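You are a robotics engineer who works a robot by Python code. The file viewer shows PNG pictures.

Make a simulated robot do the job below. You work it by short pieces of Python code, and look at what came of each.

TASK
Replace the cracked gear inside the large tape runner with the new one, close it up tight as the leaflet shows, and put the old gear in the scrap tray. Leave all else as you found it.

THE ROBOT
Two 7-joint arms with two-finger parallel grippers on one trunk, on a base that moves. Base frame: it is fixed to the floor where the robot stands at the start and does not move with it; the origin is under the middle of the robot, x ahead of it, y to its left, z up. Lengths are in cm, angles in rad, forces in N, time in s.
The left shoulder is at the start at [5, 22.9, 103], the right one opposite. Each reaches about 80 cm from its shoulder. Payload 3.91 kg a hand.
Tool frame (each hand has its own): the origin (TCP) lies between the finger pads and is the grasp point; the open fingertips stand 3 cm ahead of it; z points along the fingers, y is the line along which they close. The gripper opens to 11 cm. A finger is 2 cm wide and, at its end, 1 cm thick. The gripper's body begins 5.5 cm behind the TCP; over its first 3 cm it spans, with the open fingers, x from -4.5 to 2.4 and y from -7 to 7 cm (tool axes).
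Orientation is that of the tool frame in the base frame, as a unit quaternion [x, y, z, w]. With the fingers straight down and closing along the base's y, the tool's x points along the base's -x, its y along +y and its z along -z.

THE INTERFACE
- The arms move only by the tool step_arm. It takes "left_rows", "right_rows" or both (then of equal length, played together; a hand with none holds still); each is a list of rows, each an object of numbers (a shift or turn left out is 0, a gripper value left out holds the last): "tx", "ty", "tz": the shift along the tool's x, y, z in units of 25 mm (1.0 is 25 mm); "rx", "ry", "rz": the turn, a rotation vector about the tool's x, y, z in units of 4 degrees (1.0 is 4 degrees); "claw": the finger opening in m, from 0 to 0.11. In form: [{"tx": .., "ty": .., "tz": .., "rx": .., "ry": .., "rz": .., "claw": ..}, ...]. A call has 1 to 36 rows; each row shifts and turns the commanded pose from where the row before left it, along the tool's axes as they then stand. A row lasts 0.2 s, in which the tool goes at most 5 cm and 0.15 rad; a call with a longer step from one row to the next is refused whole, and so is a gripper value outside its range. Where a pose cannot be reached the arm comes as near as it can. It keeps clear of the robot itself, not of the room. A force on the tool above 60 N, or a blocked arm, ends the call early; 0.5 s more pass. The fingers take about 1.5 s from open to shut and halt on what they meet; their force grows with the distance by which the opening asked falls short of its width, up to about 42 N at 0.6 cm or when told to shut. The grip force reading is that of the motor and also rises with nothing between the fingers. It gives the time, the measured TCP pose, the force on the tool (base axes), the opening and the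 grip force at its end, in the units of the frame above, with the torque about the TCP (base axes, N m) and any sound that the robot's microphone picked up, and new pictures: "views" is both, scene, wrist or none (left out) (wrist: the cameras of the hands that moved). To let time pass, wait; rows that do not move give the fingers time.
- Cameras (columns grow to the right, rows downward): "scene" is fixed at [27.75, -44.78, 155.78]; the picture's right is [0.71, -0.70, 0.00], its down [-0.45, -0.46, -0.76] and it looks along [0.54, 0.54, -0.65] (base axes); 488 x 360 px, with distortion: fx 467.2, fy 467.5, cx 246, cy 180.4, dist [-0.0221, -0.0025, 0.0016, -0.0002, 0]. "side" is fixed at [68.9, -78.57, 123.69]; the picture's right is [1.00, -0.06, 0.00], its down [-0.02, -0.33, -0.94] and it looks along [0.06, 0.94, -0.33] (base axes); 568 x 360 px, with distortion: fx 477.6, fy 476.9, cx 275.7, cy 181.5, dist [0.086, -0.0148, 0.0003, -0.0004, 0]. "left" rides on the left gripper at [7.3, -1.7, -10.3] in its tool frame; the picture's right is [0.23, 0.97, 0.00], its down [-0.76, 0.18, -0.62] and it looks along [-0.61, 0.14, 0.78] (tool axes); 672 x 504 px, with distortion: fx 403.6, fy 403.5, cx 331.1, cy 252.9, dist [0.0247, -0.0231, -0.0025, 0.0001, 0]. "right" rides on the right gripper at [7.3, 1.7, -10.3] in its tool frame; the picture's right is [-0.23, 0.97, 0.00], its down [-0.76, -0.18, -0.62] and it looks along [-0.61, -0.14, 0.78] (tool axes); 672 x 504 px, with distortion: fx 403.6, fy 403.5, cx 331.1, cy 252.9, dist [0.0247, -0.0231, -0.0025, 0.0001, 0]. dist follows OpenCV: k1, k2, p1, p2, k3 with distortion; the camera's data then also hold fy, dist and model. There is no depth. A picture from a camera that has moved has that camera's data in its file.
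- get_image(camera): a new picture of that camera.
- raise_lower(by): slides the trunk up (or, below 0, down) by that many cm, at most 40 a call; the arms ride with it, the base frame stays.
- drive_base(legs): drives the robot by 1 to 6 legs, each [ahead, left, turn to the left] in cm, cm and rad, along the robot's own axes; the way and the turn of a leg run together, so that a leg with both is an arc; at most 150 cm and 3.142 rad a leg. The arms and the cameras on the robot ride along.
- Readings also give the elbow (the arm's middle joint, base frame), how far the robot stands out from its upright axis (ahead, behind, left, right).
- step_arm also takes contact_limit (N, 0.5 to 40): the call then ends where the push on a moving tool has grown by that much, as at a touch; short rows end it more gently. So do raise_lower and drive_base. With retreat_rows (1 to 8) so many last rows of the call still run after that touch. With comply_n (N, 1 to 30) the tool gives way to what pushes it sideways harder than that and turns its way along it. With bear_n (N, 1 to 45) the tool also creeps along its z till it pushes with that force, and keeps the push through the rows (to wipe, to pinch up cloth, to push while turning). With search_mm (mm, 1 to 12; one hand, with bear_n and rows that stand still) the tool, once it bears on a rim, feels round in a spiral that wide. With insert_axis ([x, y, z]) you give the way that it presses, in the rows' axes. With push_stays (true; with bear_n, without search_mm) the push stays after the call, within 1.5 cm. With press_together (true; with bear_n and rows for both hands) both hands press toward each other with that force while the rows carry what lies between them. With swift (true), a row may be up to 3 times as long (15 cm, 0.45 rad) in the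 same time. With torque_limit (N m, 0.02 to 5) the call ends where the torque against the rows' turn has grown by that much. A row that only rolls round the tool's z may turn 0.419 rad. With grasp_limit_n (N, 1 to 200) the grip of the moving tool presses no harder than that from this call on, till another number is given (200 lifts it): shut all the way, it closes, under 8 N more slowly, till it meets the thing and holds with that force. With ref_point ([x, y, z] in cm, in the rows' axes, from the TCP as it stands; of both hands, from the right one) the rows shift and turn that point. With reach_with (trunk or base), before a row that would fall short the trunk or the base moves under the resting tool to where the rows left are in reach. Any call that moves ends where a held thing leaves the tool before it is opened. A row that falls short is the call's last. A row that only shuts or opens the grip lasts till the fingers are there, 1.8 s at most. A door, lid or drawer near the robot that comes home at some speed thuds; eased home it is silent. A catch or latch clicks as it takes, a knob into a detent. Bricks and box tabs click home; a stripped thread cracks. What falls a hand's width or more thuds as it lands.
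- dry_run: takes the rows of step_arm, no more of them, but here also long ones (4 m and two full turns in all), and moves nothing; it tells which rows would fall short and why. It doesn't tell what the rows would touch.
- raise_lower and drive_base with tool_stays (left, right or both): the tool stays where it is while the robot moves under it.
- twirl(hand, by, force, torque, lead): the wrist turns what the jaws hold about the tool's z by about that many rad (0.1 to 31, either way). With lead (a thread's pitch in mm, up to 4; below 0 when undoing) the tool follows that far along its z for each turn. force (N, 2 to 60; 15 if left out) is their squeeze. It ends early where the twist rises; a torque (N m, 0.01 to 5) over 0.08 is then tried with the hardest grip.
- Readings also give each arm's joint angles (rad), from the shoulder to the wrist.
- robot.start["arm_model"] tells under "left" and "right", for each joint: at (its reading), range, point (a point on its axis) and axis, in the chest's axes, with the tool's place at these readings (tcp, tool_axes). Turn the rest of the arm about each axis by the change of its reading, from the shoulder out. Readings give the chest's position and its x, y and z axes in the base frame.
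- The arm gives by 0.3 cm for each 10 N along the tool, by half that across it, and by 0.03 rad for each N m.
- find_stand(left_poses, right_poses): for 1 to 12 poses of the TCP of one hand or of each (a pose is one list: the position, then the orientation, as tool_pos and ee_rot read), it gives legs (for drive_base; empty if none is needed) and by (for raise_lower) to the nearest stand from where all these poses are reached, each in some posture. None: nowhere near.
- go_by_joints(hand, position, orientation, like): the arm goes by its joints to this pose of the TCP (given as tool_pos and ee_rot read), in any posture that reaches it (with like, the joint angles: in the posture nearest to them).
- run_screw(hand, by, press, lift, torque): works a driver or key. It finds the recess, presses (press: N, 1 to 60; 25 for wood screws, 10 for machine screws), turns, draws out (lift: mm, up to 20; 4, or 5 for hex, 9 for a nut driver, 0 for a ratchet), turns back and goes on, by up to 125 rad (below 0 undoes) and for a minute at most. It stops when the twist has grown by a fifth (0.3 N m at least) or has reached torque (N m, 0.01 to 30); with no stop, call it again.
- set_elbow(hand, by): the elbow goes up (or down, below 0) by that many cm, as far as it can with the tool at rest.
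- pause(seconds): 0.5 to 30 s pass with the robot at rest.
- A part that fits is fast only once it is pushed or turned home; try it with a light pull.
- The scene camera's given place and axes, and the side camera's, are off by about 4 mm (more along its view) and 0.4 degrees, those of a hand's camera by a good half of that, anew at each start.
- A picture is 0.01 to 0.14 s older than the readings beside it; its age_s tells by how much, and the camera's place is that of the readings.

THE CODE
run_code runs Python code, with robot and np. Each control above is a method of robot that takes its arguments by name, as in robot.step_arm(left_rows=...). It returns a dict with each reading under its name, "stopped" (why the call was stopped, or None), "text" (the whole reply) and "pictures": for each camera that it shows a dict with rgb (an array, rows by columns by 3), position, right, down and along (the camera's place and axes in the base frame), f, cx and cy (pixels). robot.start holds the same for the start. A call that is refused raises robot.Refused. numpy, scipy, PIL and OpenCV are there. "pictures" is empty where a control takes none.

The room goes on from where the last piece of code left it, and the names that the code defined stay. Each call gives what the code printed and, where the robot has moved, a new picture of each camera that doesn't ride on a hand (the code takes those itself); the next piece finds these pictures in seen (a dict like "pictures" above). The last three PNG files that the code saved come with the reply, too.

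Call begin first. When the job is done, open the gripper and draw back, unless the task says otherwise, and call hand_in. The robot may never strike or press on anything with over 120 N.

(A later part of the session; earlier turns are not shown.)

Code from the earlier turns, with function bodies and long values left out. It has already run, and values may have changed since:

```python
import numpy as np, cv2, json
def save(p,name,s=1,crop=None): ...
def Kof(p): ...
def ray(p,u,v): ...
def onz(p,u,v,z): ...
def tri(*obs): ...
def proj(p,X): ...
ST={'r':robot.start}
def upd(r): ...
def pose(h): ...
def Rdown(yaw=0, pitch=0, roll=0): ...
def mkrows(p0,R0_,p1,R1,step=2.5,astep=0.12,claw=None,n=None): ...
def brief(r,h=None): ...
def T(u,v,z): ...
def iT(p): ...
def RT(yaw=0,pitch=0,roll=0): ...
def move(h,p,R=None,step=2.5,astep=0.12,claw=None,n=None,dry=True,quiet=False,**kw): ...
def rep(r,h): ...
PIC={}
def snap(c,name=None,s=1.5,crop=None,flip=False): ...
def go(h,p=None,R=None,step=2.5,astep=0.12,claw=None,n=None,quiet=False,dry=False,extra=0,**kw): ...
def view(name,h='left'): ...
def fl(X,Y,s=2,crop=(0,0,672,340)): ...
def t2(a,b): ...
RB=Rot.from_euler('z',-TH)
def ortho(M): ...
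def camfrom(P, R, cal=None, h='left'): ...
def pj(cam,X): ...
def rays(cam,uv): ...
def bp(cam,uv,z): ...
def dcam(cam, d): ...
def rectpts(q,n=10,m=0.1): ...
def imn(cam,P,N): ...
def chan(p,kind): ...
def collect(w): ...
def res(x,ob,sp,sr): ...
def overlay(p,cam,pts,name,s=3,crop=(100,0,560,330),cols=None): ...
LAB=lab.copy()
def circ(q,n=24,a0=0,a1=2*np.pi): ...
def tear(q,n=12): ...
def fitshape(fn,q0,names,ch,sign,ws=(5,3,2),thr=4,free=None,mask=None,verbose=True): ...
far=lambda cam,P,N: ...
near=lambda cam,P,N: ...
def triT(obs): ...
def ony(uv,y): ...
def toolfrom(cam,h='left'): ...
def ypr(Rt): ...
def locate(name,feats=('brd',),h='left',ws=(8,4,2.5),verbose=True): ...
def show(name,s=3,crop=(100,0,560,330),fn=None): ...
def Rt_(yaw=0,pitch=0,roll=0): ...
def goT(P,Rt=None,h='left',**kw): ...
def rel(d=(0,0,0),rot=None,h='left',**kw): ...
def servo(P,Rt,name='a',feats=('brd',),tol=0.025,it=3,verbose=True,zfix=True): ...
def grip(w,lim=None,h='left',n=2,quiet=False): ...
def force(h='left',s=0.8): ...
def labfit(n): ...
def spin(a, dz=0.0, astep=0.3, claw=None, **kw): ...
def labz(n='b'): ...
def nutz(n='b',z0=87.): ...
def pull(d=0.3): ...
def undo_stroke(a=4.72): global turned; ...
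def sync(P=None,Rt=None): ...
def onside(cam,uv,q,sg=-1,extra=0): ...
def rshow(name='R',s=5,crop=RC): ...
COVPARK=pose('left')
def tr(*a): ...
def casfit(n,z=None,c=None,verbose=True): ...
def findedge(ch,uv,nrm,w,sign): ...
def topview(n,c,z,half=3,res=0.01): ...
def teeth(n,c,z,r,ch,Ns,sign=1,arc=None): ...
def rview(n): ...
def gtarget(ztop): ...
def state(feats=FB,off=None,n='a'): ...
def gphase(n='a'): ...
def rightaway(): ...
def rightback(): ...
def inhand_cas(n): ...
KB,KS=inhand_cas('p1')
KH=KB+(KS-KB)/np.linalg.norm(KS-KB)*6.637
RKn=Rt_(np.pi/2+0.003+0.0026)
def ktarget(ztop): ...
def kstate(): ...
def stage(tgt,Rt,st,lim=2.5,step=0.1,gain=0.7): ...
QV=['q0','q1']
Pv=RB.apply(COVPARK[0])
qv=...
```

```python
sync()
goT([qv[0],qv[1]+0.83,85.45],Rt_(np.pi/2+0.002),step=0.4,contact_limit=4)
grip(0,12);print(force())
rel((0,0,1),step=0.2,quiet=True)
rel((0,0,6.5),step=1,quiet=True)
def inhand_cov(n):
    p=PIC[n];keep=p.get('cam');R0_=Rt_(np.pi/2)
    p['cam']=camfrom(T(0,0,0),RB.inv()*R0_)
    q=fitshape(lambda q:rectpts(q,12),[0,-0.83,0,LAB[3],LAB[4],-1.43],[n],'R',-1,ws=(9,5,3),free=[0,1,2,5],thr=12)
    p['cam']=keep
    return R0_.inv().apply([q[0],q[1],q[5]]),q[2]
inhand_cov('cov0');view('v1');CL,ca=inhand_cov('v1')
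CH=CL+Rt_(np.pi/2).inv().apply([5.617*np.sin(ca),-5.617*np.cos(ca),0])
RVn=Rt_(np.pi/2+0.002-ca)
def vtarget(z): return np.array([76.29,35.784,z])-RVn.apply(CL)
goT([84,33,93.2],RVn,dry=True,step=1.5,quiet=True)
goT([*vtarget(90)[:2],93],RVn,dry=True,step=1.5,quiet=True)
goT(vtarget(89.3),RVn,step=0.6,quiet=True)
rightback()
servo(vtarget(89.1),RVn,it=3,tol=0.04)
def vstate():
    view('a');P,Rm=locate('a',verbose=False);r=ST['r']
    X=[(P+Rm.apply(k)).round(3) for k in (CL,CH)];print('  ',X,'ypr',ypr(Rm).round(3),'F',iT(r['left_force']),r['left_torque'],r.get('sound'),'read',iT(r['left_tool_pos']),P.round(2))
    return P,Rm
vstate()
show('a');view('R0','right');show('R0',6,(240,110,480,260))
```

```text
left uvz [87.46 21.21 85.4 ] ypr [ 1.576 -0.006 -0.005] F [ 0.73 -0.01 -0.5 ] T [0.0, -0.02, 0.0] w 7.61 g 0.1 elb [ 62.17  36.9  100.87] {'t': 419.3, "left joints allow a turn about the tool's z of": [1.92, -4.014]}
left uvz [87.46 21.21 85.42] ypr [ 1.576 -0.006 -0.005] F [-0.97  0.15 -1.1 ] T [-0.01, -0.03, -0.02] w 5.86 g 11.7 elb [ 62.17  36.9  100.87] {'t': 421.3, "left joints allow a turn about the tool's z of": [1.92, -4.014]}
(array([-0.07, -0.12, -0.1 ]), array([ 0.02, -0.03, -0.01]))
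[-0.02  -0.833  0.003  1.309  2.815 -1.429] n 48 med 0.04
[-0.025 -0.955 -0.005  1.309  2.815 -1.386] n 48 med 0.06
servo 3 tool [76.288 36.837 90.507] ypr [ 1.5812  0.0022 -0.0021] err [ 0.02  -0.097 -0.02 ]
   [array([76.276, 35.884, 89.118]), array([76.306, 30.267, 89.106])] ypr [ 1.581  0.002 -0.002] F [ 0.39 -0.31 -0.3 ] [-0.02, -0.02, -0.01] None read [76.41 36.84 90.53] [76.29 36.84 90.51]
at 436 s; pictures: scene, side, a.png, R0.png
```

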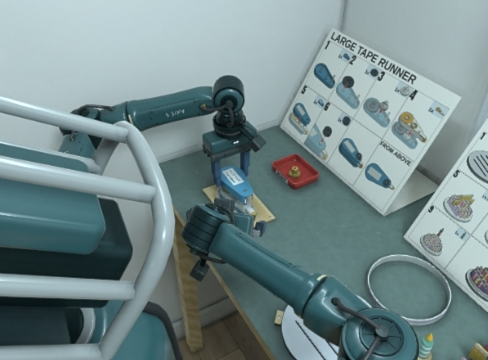

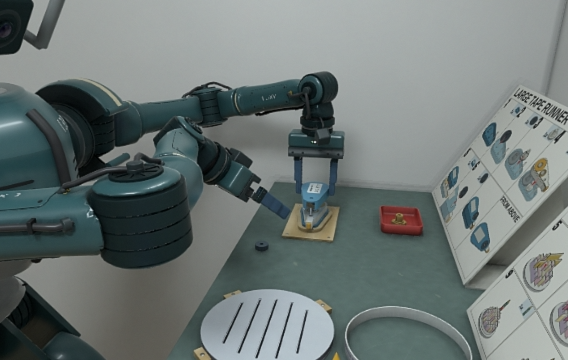

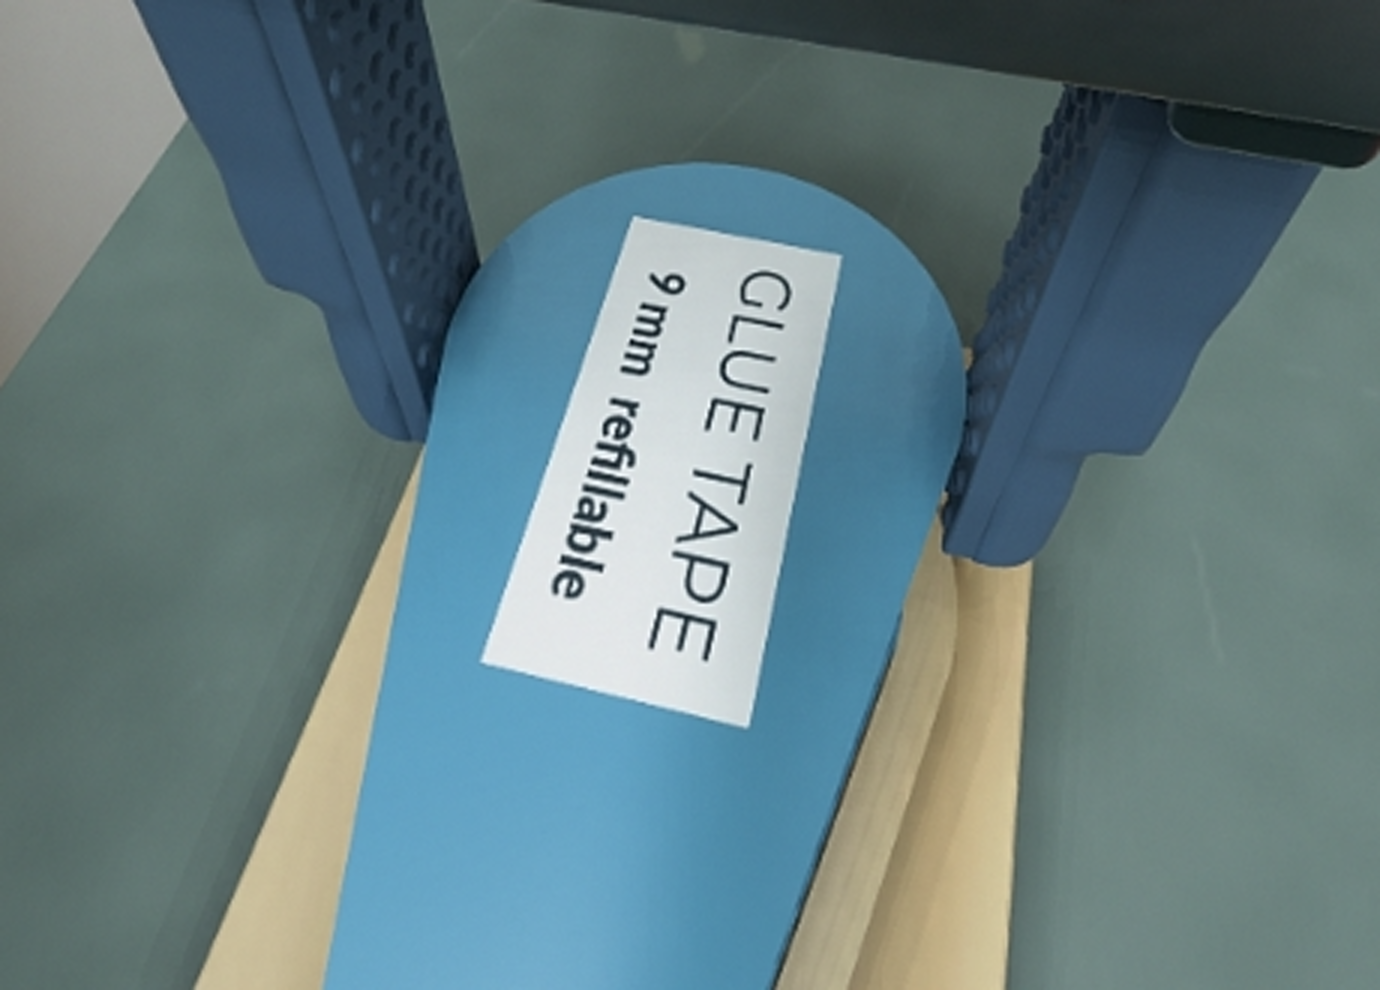

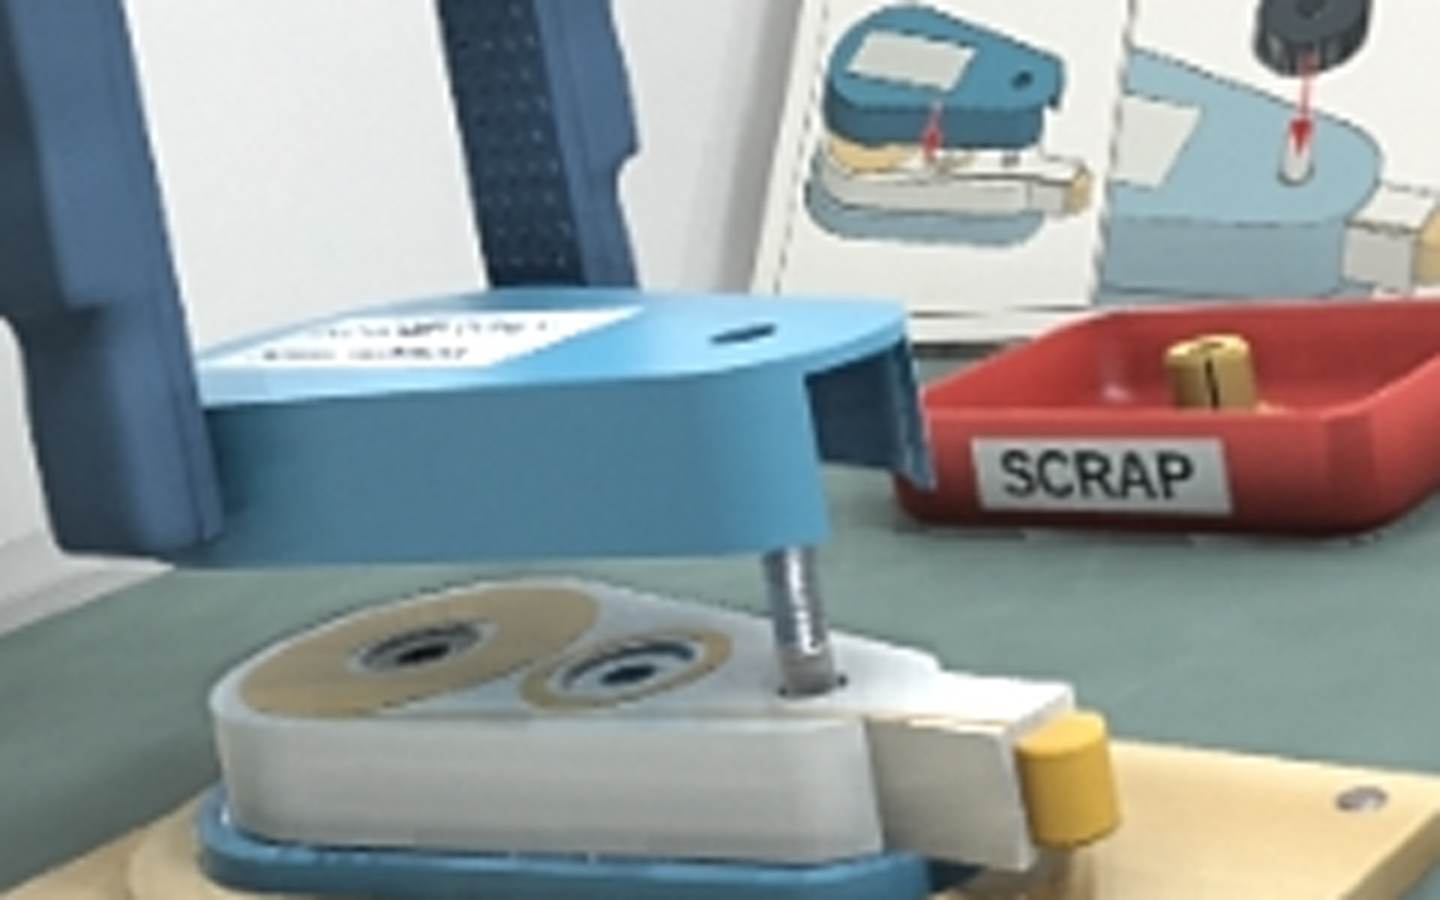

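```python
for z in (88.2,87.45):
    r=stage(vtarget(z),RVn,vstate,step=0.15)
    if r['stopped']: break
show('a');view('R0','right');show('R0',6,(240,90,480,240))
```

```text
[array([76.298, 35.842, 88.215]), array([76.298, 30.225, 88.233])] ypr [ 1.576 -0.003  0.   ] F [ 0.73 -0.42 -0.5 ] [-0.01, -0.01, 0.06] None read [76.36 36.87 89.71] [76.32 36.8  89.6 ]
   [array([76.278, 35.691, 87.377]), array([76.281, 30.074, 87.387])] ypr [ 1.576 -0.002  0.001] F [0.24 0.27 0.6 ] [-0.02, 0.02, 0.05] None read [76.41 36.64 88.87] [76.3  36.65 88.76]
at 439 s; pictures: scene, side, a.png, R0.png
```

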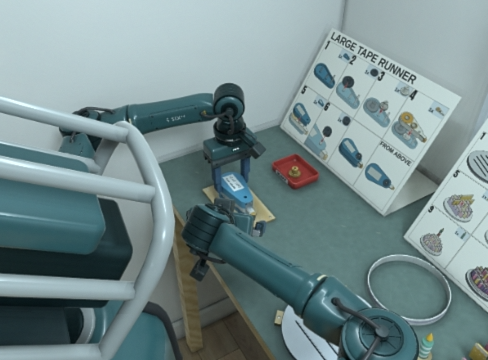

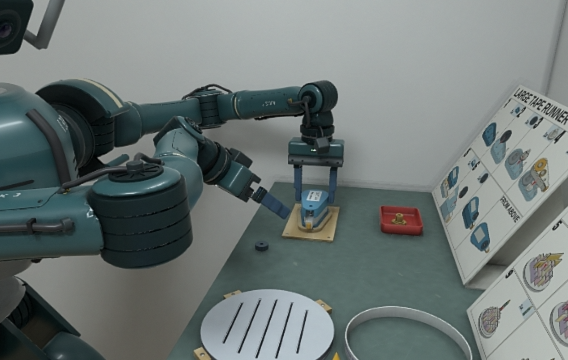

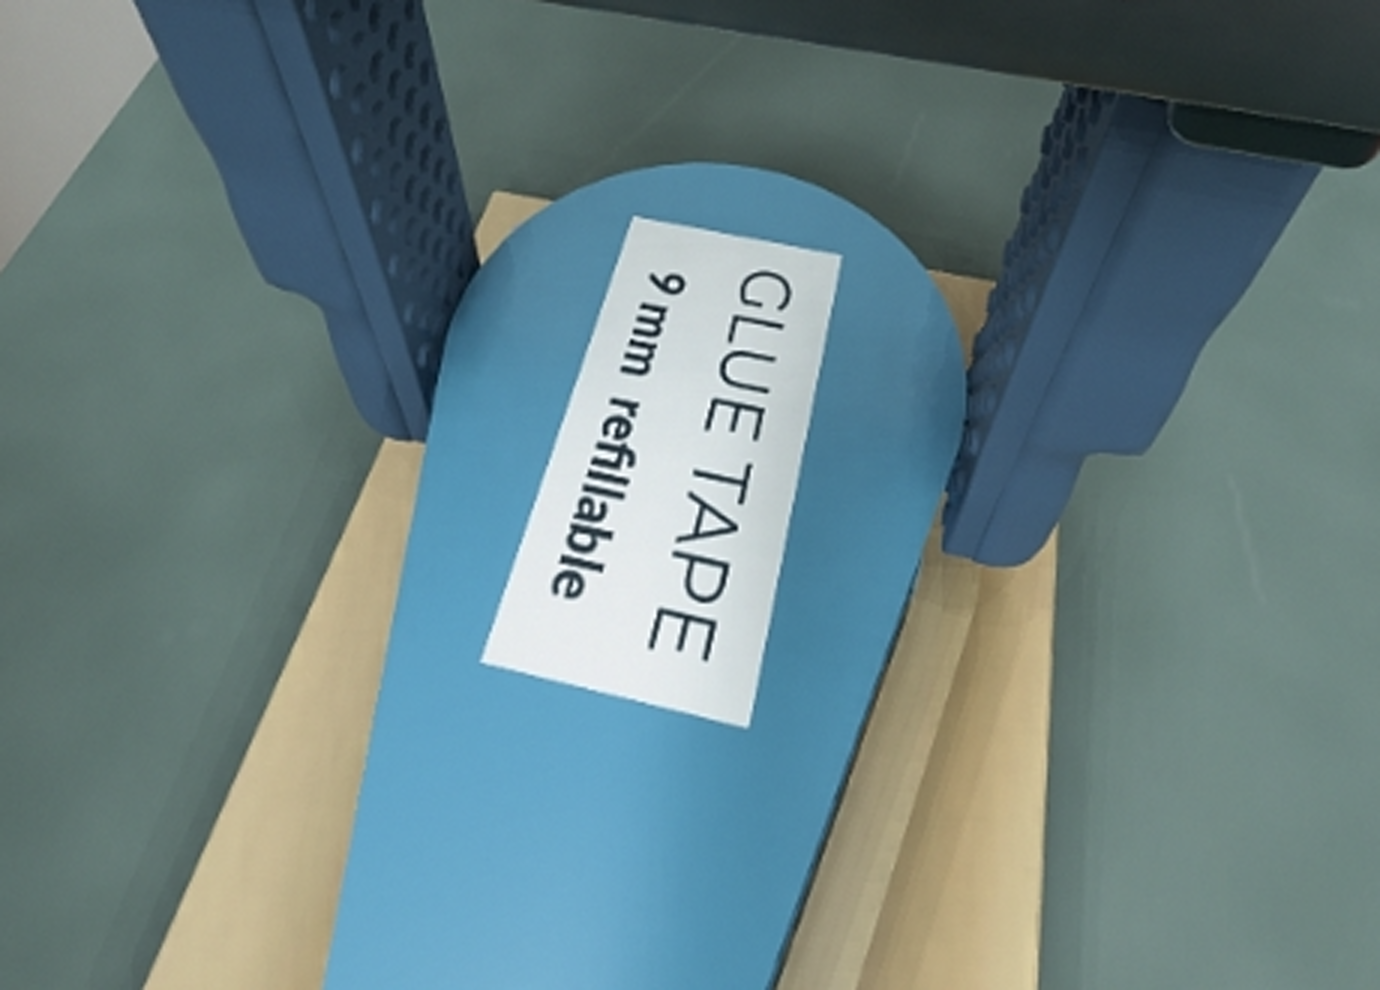

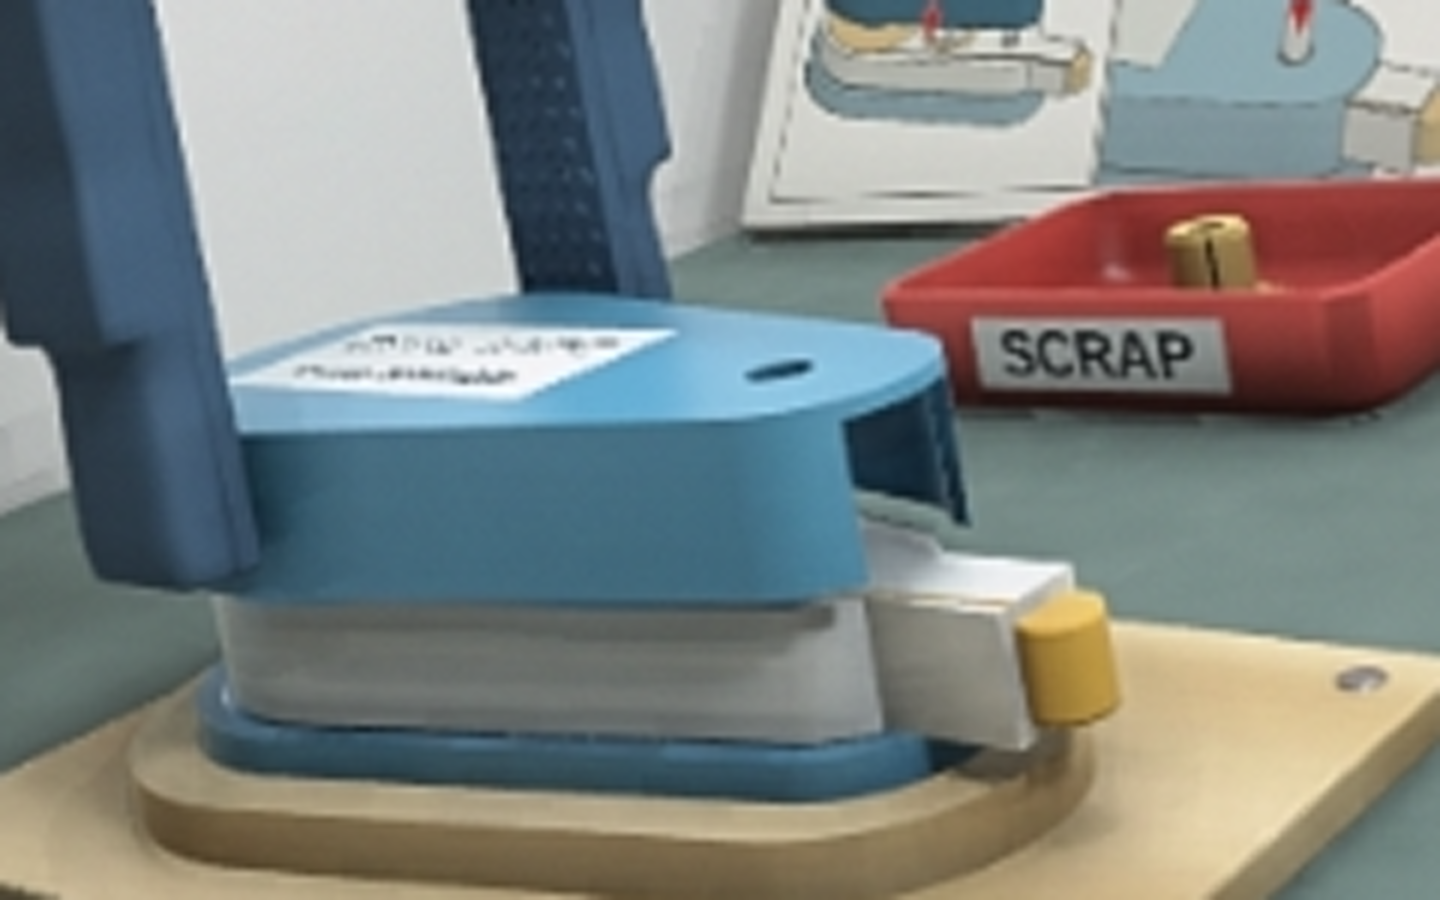

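```python
P,Rm=PIC['a']['tool'];e=vtarget(87.38)-P
rel((e[0]*0.5,e[1]*0.6,0),quiet=True,extra=2);vstate()
for z in (86.7,86.1,85.55):
    r=stage(vtarget(z),RVn,vstate,step=0.06,gain=0.5)
    if r['stopped']: break
print(force())
show('a');view('R0','right');show('R0',6,(240,90,480,240))
```

```text
[array([76.274, 35.697, 87.374]), array([76.276, 30.08 , 87.384])] ypr [ 1.576 -0.002  0.001] F [ 0.77 -0.93  0.2 ] [0.02, 0.0, 0.01] None read [76.4  36.65 88.88] [76.29 36.65 88.76]
   [array([76.324, 35.696, 86.605]), array([76.327, 30.079, 86.62 ])] ypr [ 1.576 -0.003 -0.   ] F [ 1.04 -0.03  0.2 ] [0.02, 0.03, -0.01] None read [76.36 36.67 88.05] [76.34 36.66 87.99]
   [array([76.272, 35.762, 86.122]), array([76.276, 30.145, 86.14 ])] ypr [ 1.577 -0.003  0.   ] F [ 0.1   0.03 -0.7 ] [-0.03, -0.01, 0.03] None read [76.34 36.66 87.52] [76.29 36.72 87.51]
left uvz [76.35 36.81 87.2 ] ypr [ 1.576 -0.003  0.002] F [ 0.1   0.03 -0.2 ] T [0.01, -0.01, 0.0] w 5.86 g 11.3 elb [ 48.71  48.47 101.62] {'stopped': "stopped in row 9 (left hand): the force on the tool changed by as much as was asked; the commanded pose now lies on the row's line, as far along as the tool got", 't': 446.9, "left joints allow a turn about the tool's z of": [1.92, -4.014], 'stopped in row 9 (left hand)': "the force on the tool changed by as much as was asked; the commanded pose now lies on the row's line, as far along as the tool got"}
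   [array([76.307, 35.834, 85.685]), array([76.315, 30.217, 85.698])] ypr [ 1.577 -0.002  0.002] F [ 0.1   0.03 -0.2 ] [0.01, -0.01, 0.0] None read [76.35 36.81 87.2 ] [76.33 36.79 87.07]
(array([-0.46,  0.19, -0.1 ]), array([ 0.02, -0.06,  0.06]))
at 448 s; pictures: scene, side, a.png, R0.png
```

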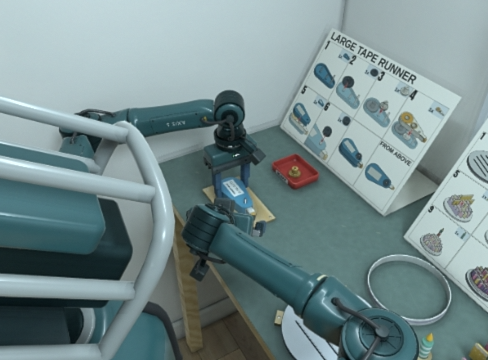

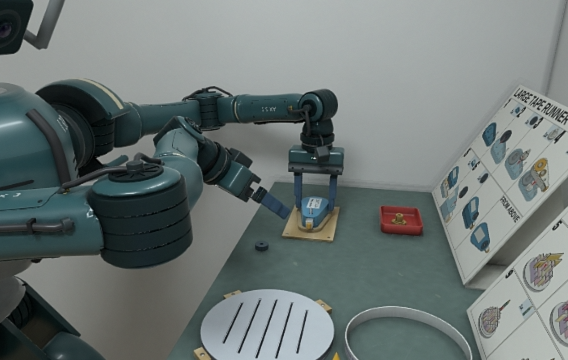

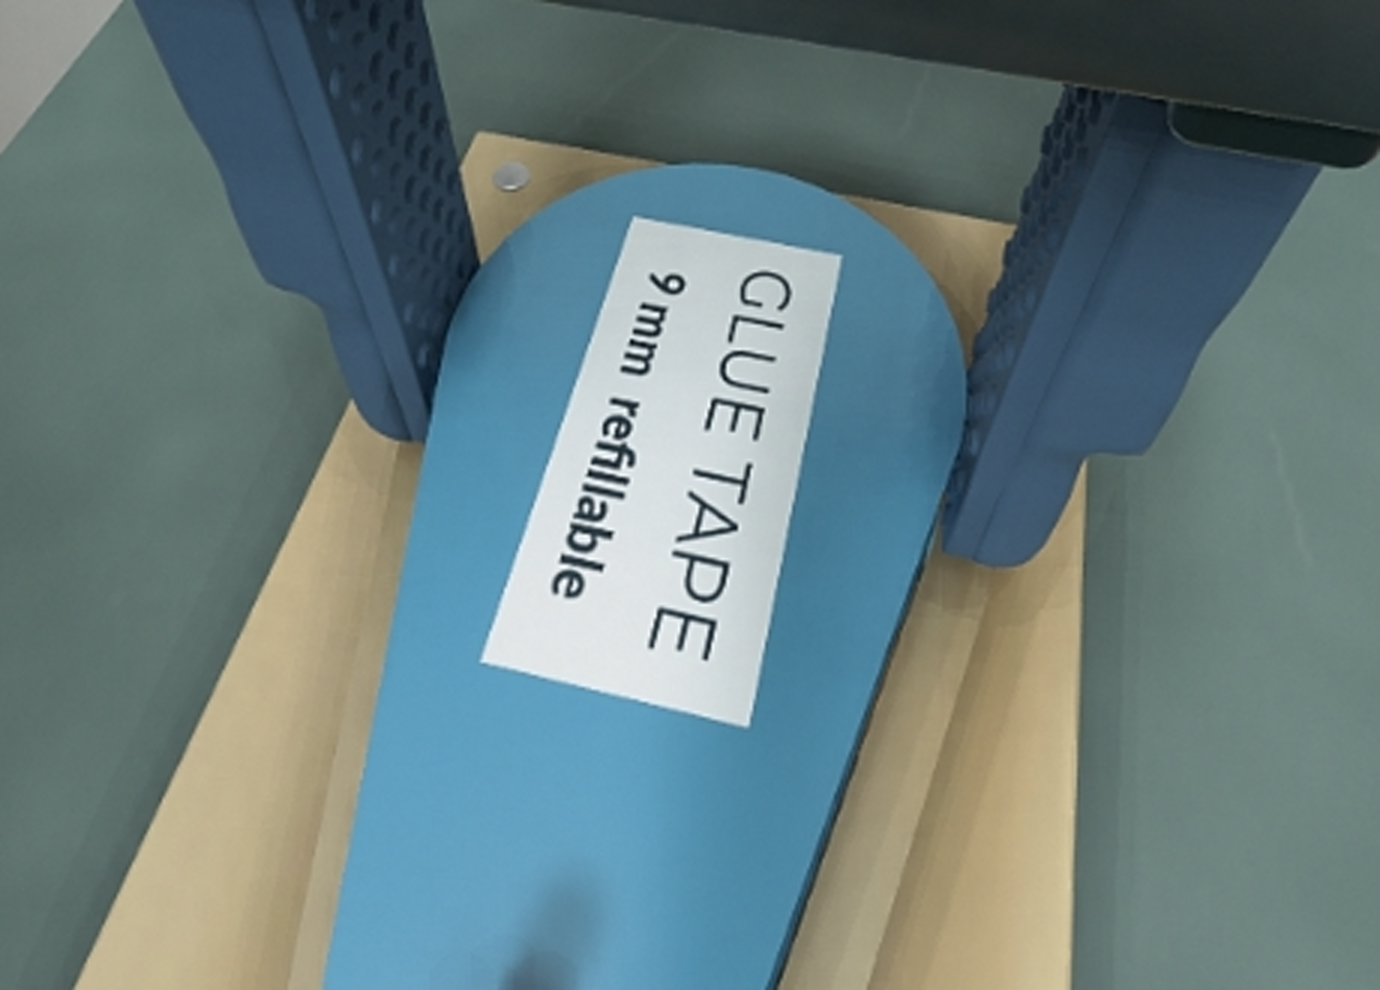

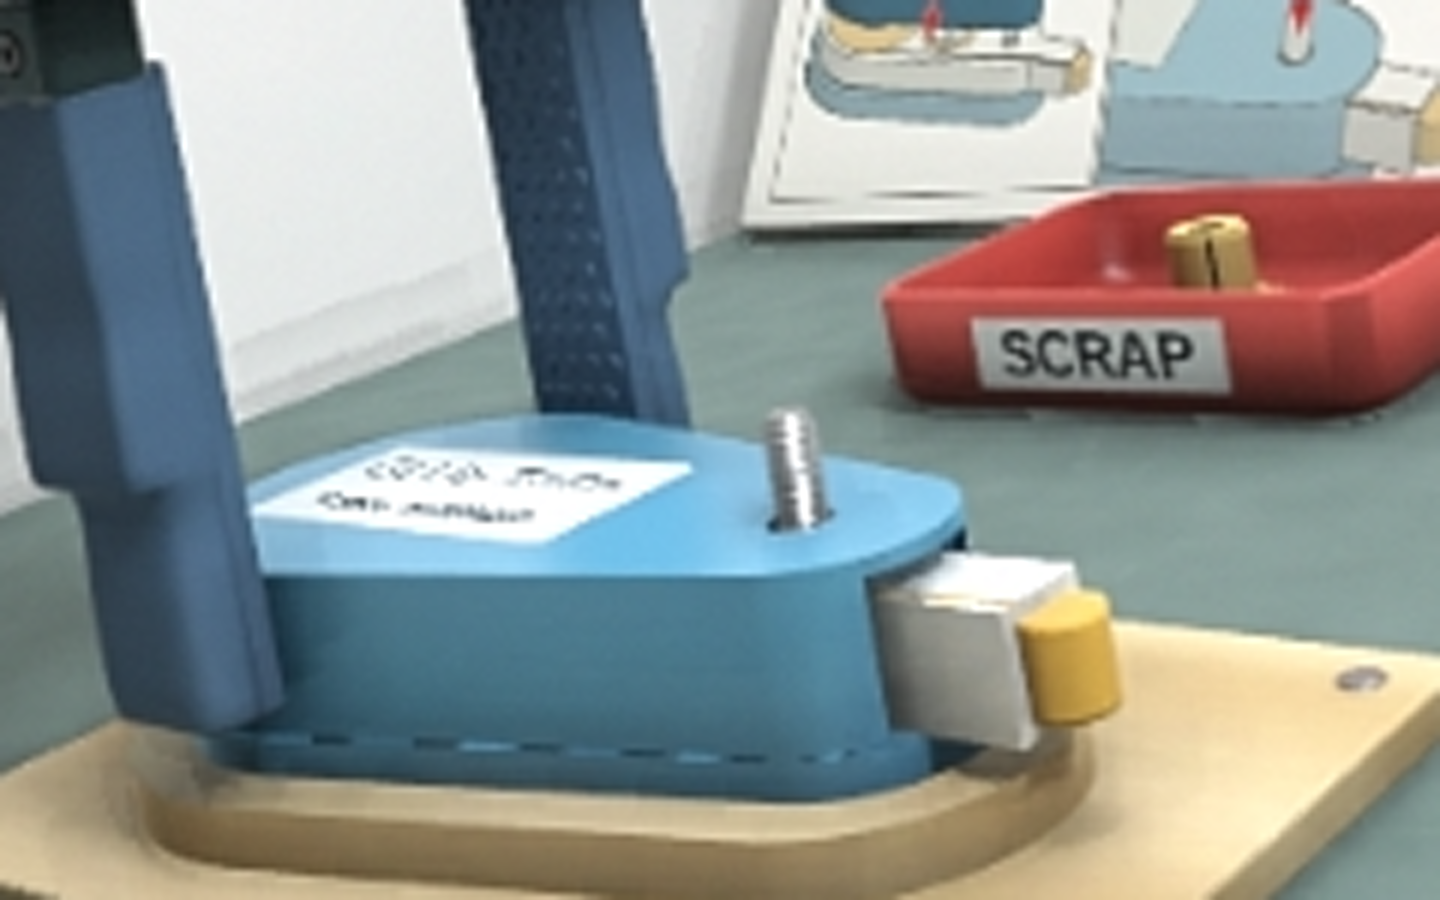

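```python
grip(0.075,quiet=True)
view('a');sync(*locate('a'));labfit('a')
rel((0,0,5),step=0.7,quiet=True)
goT([76.25,31.5,92],Rt_(np.pi/2),quiet=True,dry=True);view('w0');locate('w0');labfit('w0')
view('R0','right');show('R0',6,(240,90,480,240))
goT([76.25,31.5,92],Rt_(0),quiet=True,dry=True);view('w1');locate('w1');labfit('w1');show('w1')
ST4=fitshape(circ,[76.3,30.17,86.867,0.198],['w0','w1'],'Y',-1,ws=(3,2),free=[0,1])
rightaway()
goT([68.5,20,92],Rt_(0),claw=0.036,quiet=True,dry=True)
goT([68.5,20,87.5],step=1,quiet=True,extra=1)
rview('u0')
NP=fitshape(circ,[68.53,20.05,83.06,1.22],['u0'],'BR',0,ws=(8,4,2),free=[0,1],mask=far,thr=2)
NH=fitshape(circ,[*NP[:3],0.345],['u0'],'Y',1,ws=(5,3,2),free=[0,1,3],thr=2)
print(iT(pose('left')[0]))
overlay(PIC['u0'],PIC['u0']['cam'],[circ(NP)[0],circ(NH)[0]],'o.png',6,(230,50,430,230))
```

```text
a tool [76.333 36.783 87.071] ypr [ 1.5772 -0.0024  0.0018] d [-0.02  -0.019 -0.139  0.001 -0.001  0.001] n [43] med 0.05
[76.303 35.842  0.001  1.309  2.815 85.652] n 48 med 0.05
w0 tool [76.432 31.306 92.049] ypr [1.5691 0.0024 0.0019] d [-0.015 -0.013  0.089  0.001  0.     0.   ] n [68] med 0.04
[76.305 35.842  0.     1.309  2.815 85.654] n 48 med 0.05
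w1 tool [76.167 31.43  92.024] ypr [-0.0022 -0.0007  0.0038] d [-0.089 -0.024 -0.036 -0.     0.     0.001] n [85] med 0.03
[76.312 35.825  0.     1.309  2.815 85.663] n 44 med 0.05
[76.321 30.168 86.867  0.198] n 34 med 0.26
[68.522 20.081 83.06   1.22 ] n 1 med 0.0
[68.563 20.068 83.06   0.333] n 24 med 0.07
[68.57 20.   87.36]
at 462 s; pictures: scene, side, R0.png, w1.png, o.png
```

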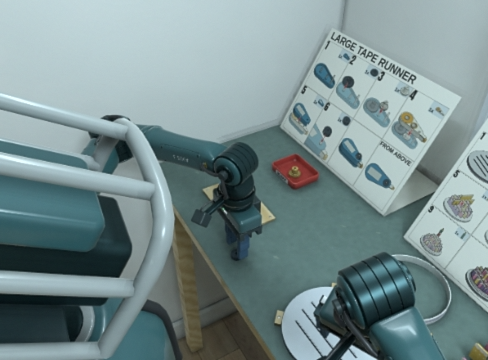

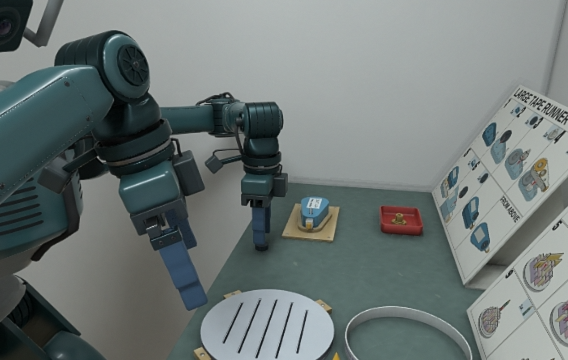

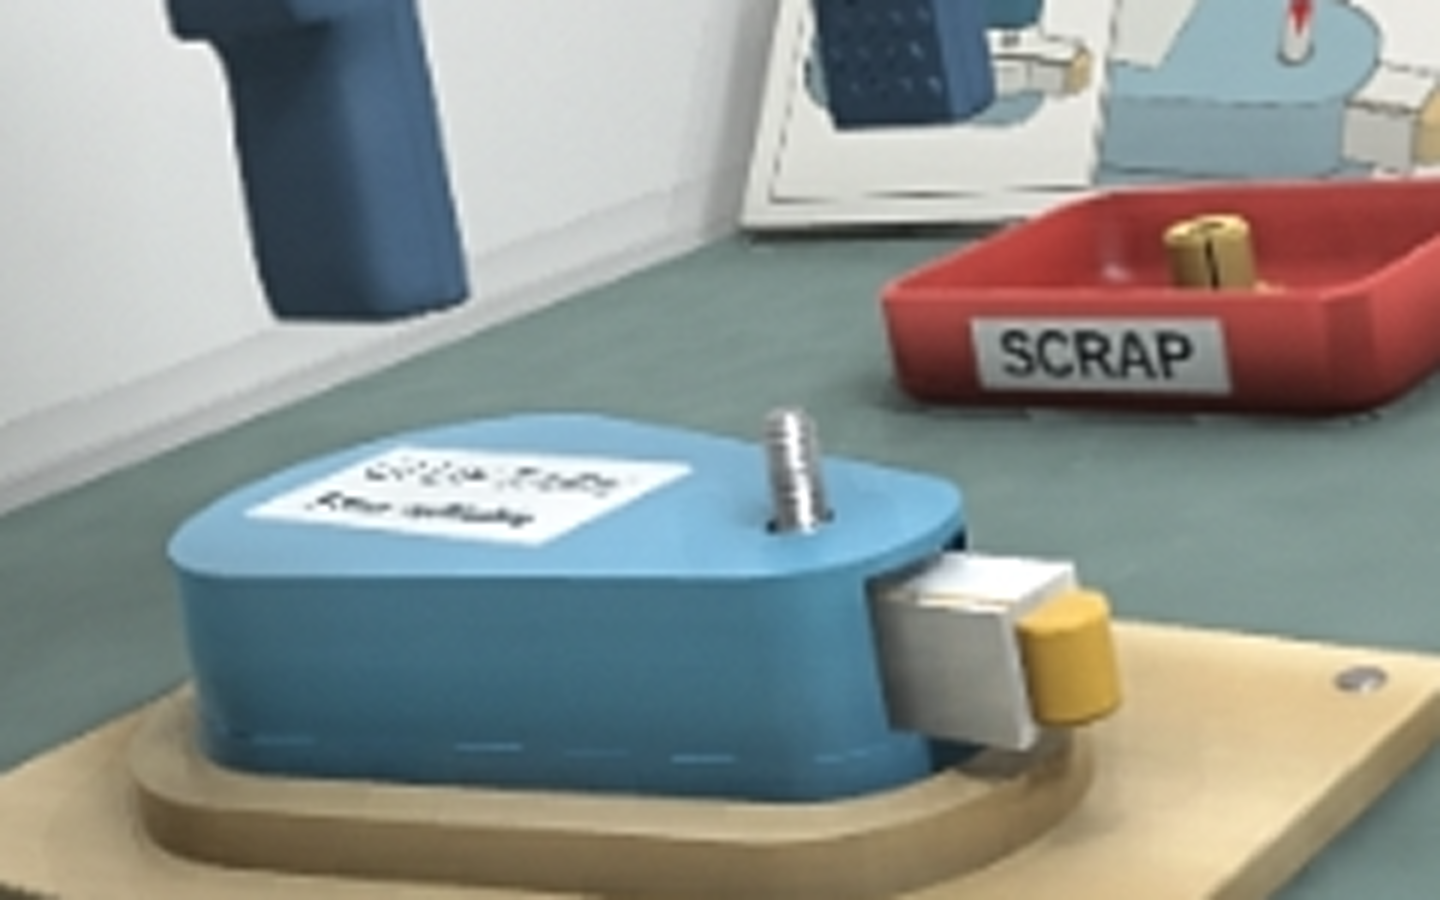

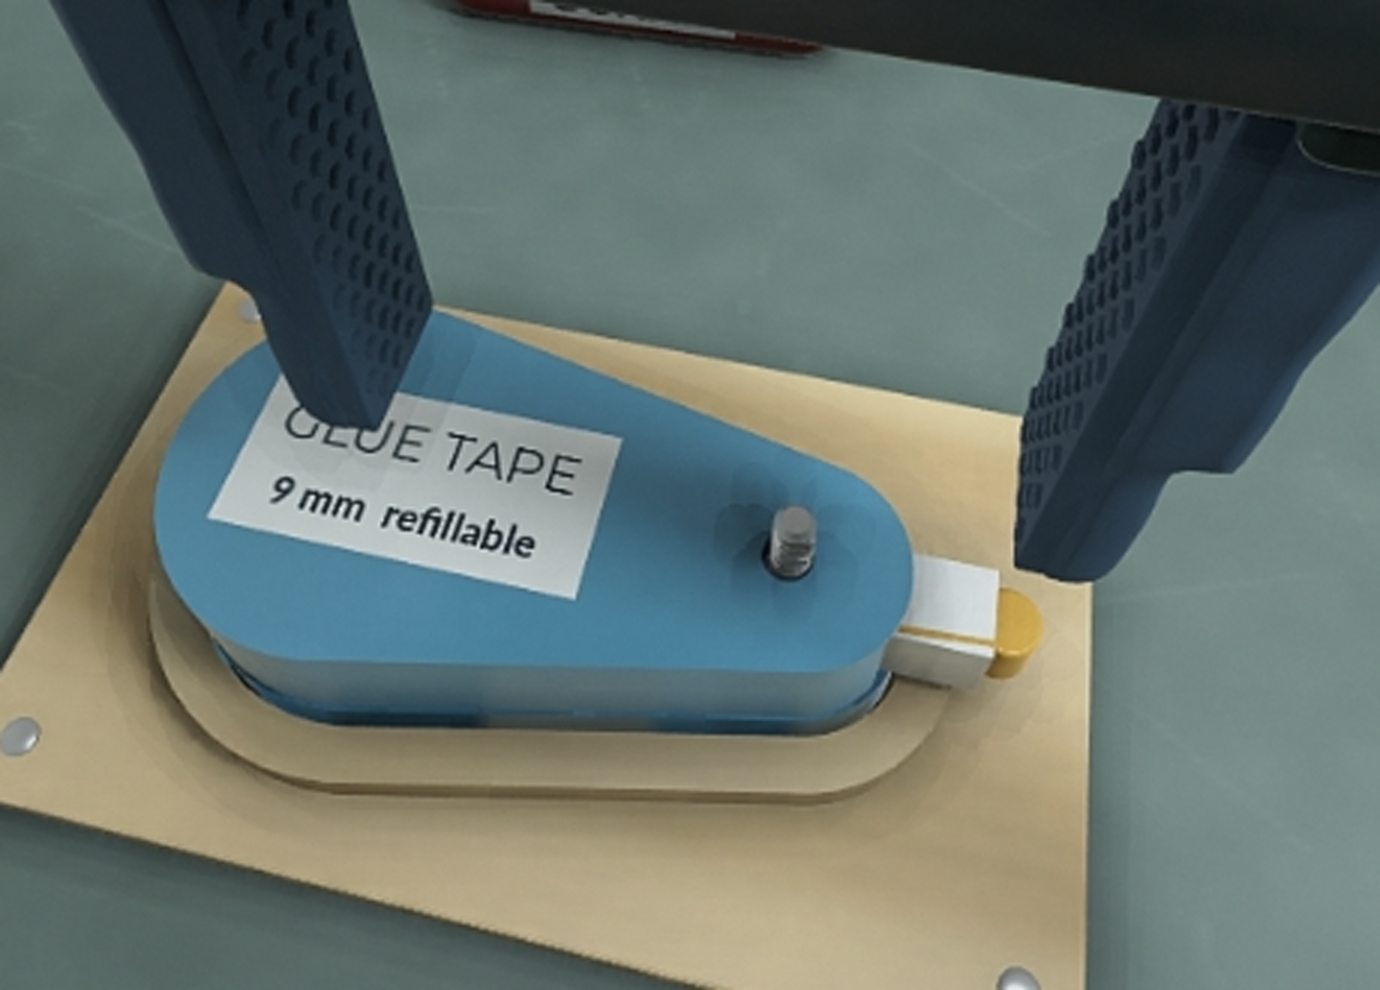

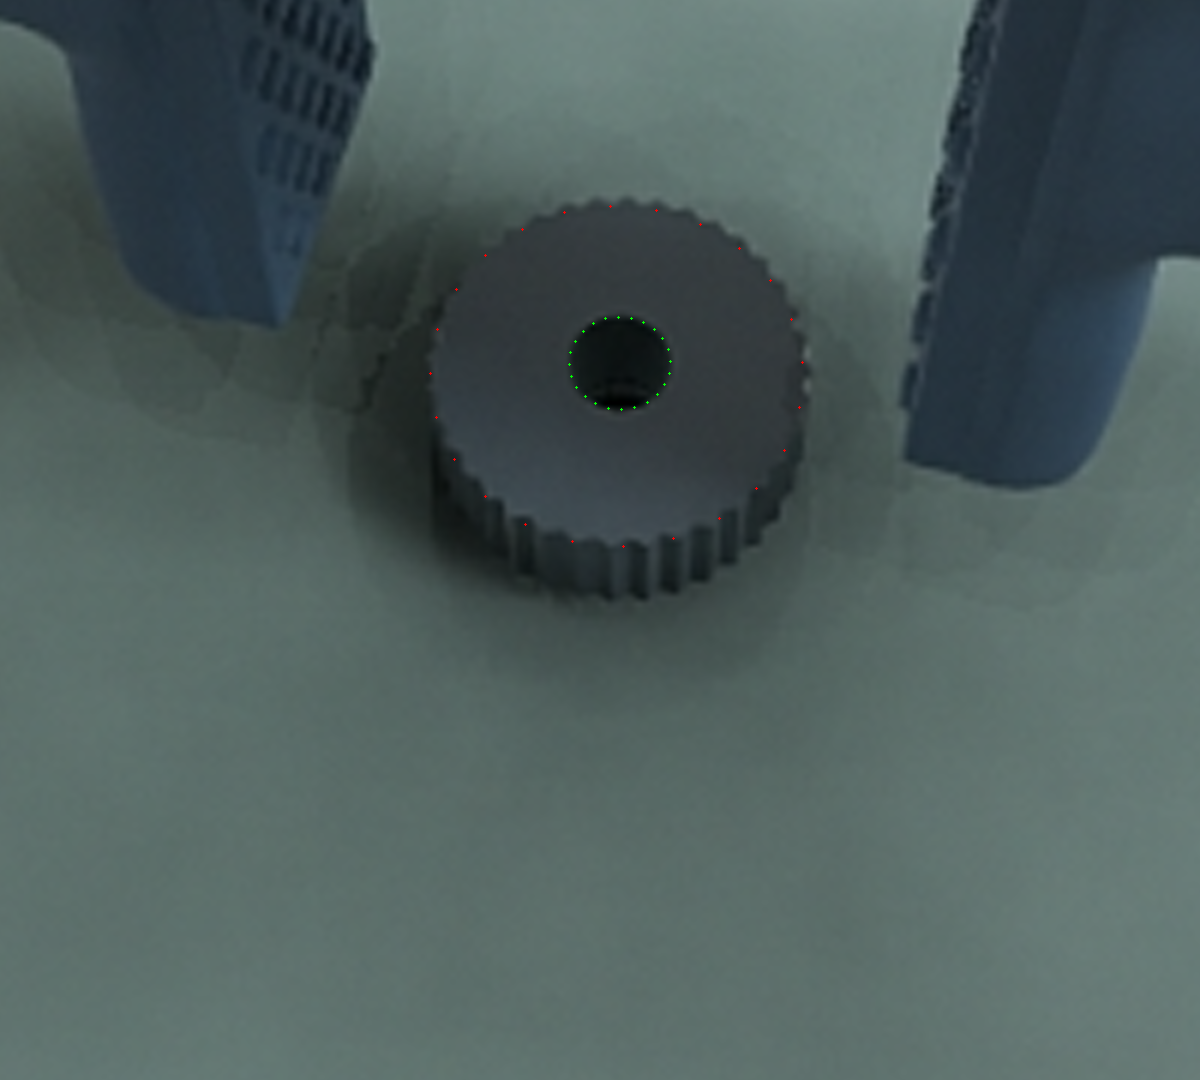

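```python
sync()
r=goT([NH[0],NH[1],85.6],Rt_(0),step=0.5,quiet=True)
r=goT([NH[0],NH[1],85.05],Rt_(0),step=0.1,contact_limit=3)
rview('u1');N1=fitshape(circ,NH,['u1'],'Y',1,ws=(6,3,2),free=[0,1],thr=2)
e=N1[:2]-RB.apply(pose('left')[0])[:2];print(e)
if np.abs(e).max()>0.06:
    rel((e[0],e[1],0),quiet=True,extra=2)
    rview('u1');N1=fitshape(circ,NH,['u1'],'Y',1,ws=(6,3,2),free=[0,1],thr=2);print(N1[:2]-RB.apply(pose('left')[0])[:2])
grip(0,15);print(force())
rview('u2');N1=fitshape(circ,N1,['u2'],'Y',1,ws=(6,3,2),free=[0,1],thr=2)
NTl=(RB*pose('left')[1]).inv().apply(N1[:3]-RB.apply(pose('left')[0]));print('nut top in tool',NTl)
rel((0,0,7),step=0.8,quiet=True)
goT([76.3,30.17,92],Rt_(np.pi/2),dry=True,quiet=True,step=1.5)
goT([76.3,30.17,92],Rt_(np.pi*1.0),dry=True,quiet=True)
rightback()
goT([76.3,30.17,90.5],step=0.5,quiet=True,extra=2)
view('a');P,Rm=locate('a');print(P+Rm.apply(NTl));show('a')
view('R0','right');show('R0',8,(240,110,400,240))
```

```text
left uvz [68.4  19.91 85.15] ypr [-0.005 -0.001 -0.006] F [ 0.36 -0.94  0.7 ] T [-0.01, 0.01, -0.02] w 3.57 g 0.0 elb [ 53.63  45.75 100.21] {'t': 465.2, "left joints allow a turn about the tool's z of": [0.873, -5.061]}
[68.501 19.995 83.06   0.333] n 24 med 0.09
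[0.1030024 0.0893001]
[68.728 20.109 83.06   0.333] n 24 med 0.09
[ 0.0431067  -0.08003657]
left uvz [68.68 20.19 85.2 ] ypr [-0.005 -0.001 -0.006] F [ 0.41 -1.13  0.5 ] T [-0.02, 0.01, -0.01] w 2.38 g 12.4 elb [ 53.33  45.68 100.26] {'t': 467.5, "left joints allow a turn about the tool's z of": [0.873, -5.061]}
(array([-0.55, -0.66,  0.4 ]), array([-0.03, -0.03, -0.02]))
[68.722 20.212 83.06   0.333] n 24 med 0.09
nut top in tool [-0.03997666  0.03649682  2.13976869]
a tool [76.374 30.082 90.592] ypr [3.1358 0.0061 0.0071] d [ 0.024 -0.052  0.022 -0.    -0.001 -0.001] n [69] med 0.04
[76.32107171 30.03027283 88.4531704 ]
at 482 s; pictures: scene, side, a.png, R0.png
```

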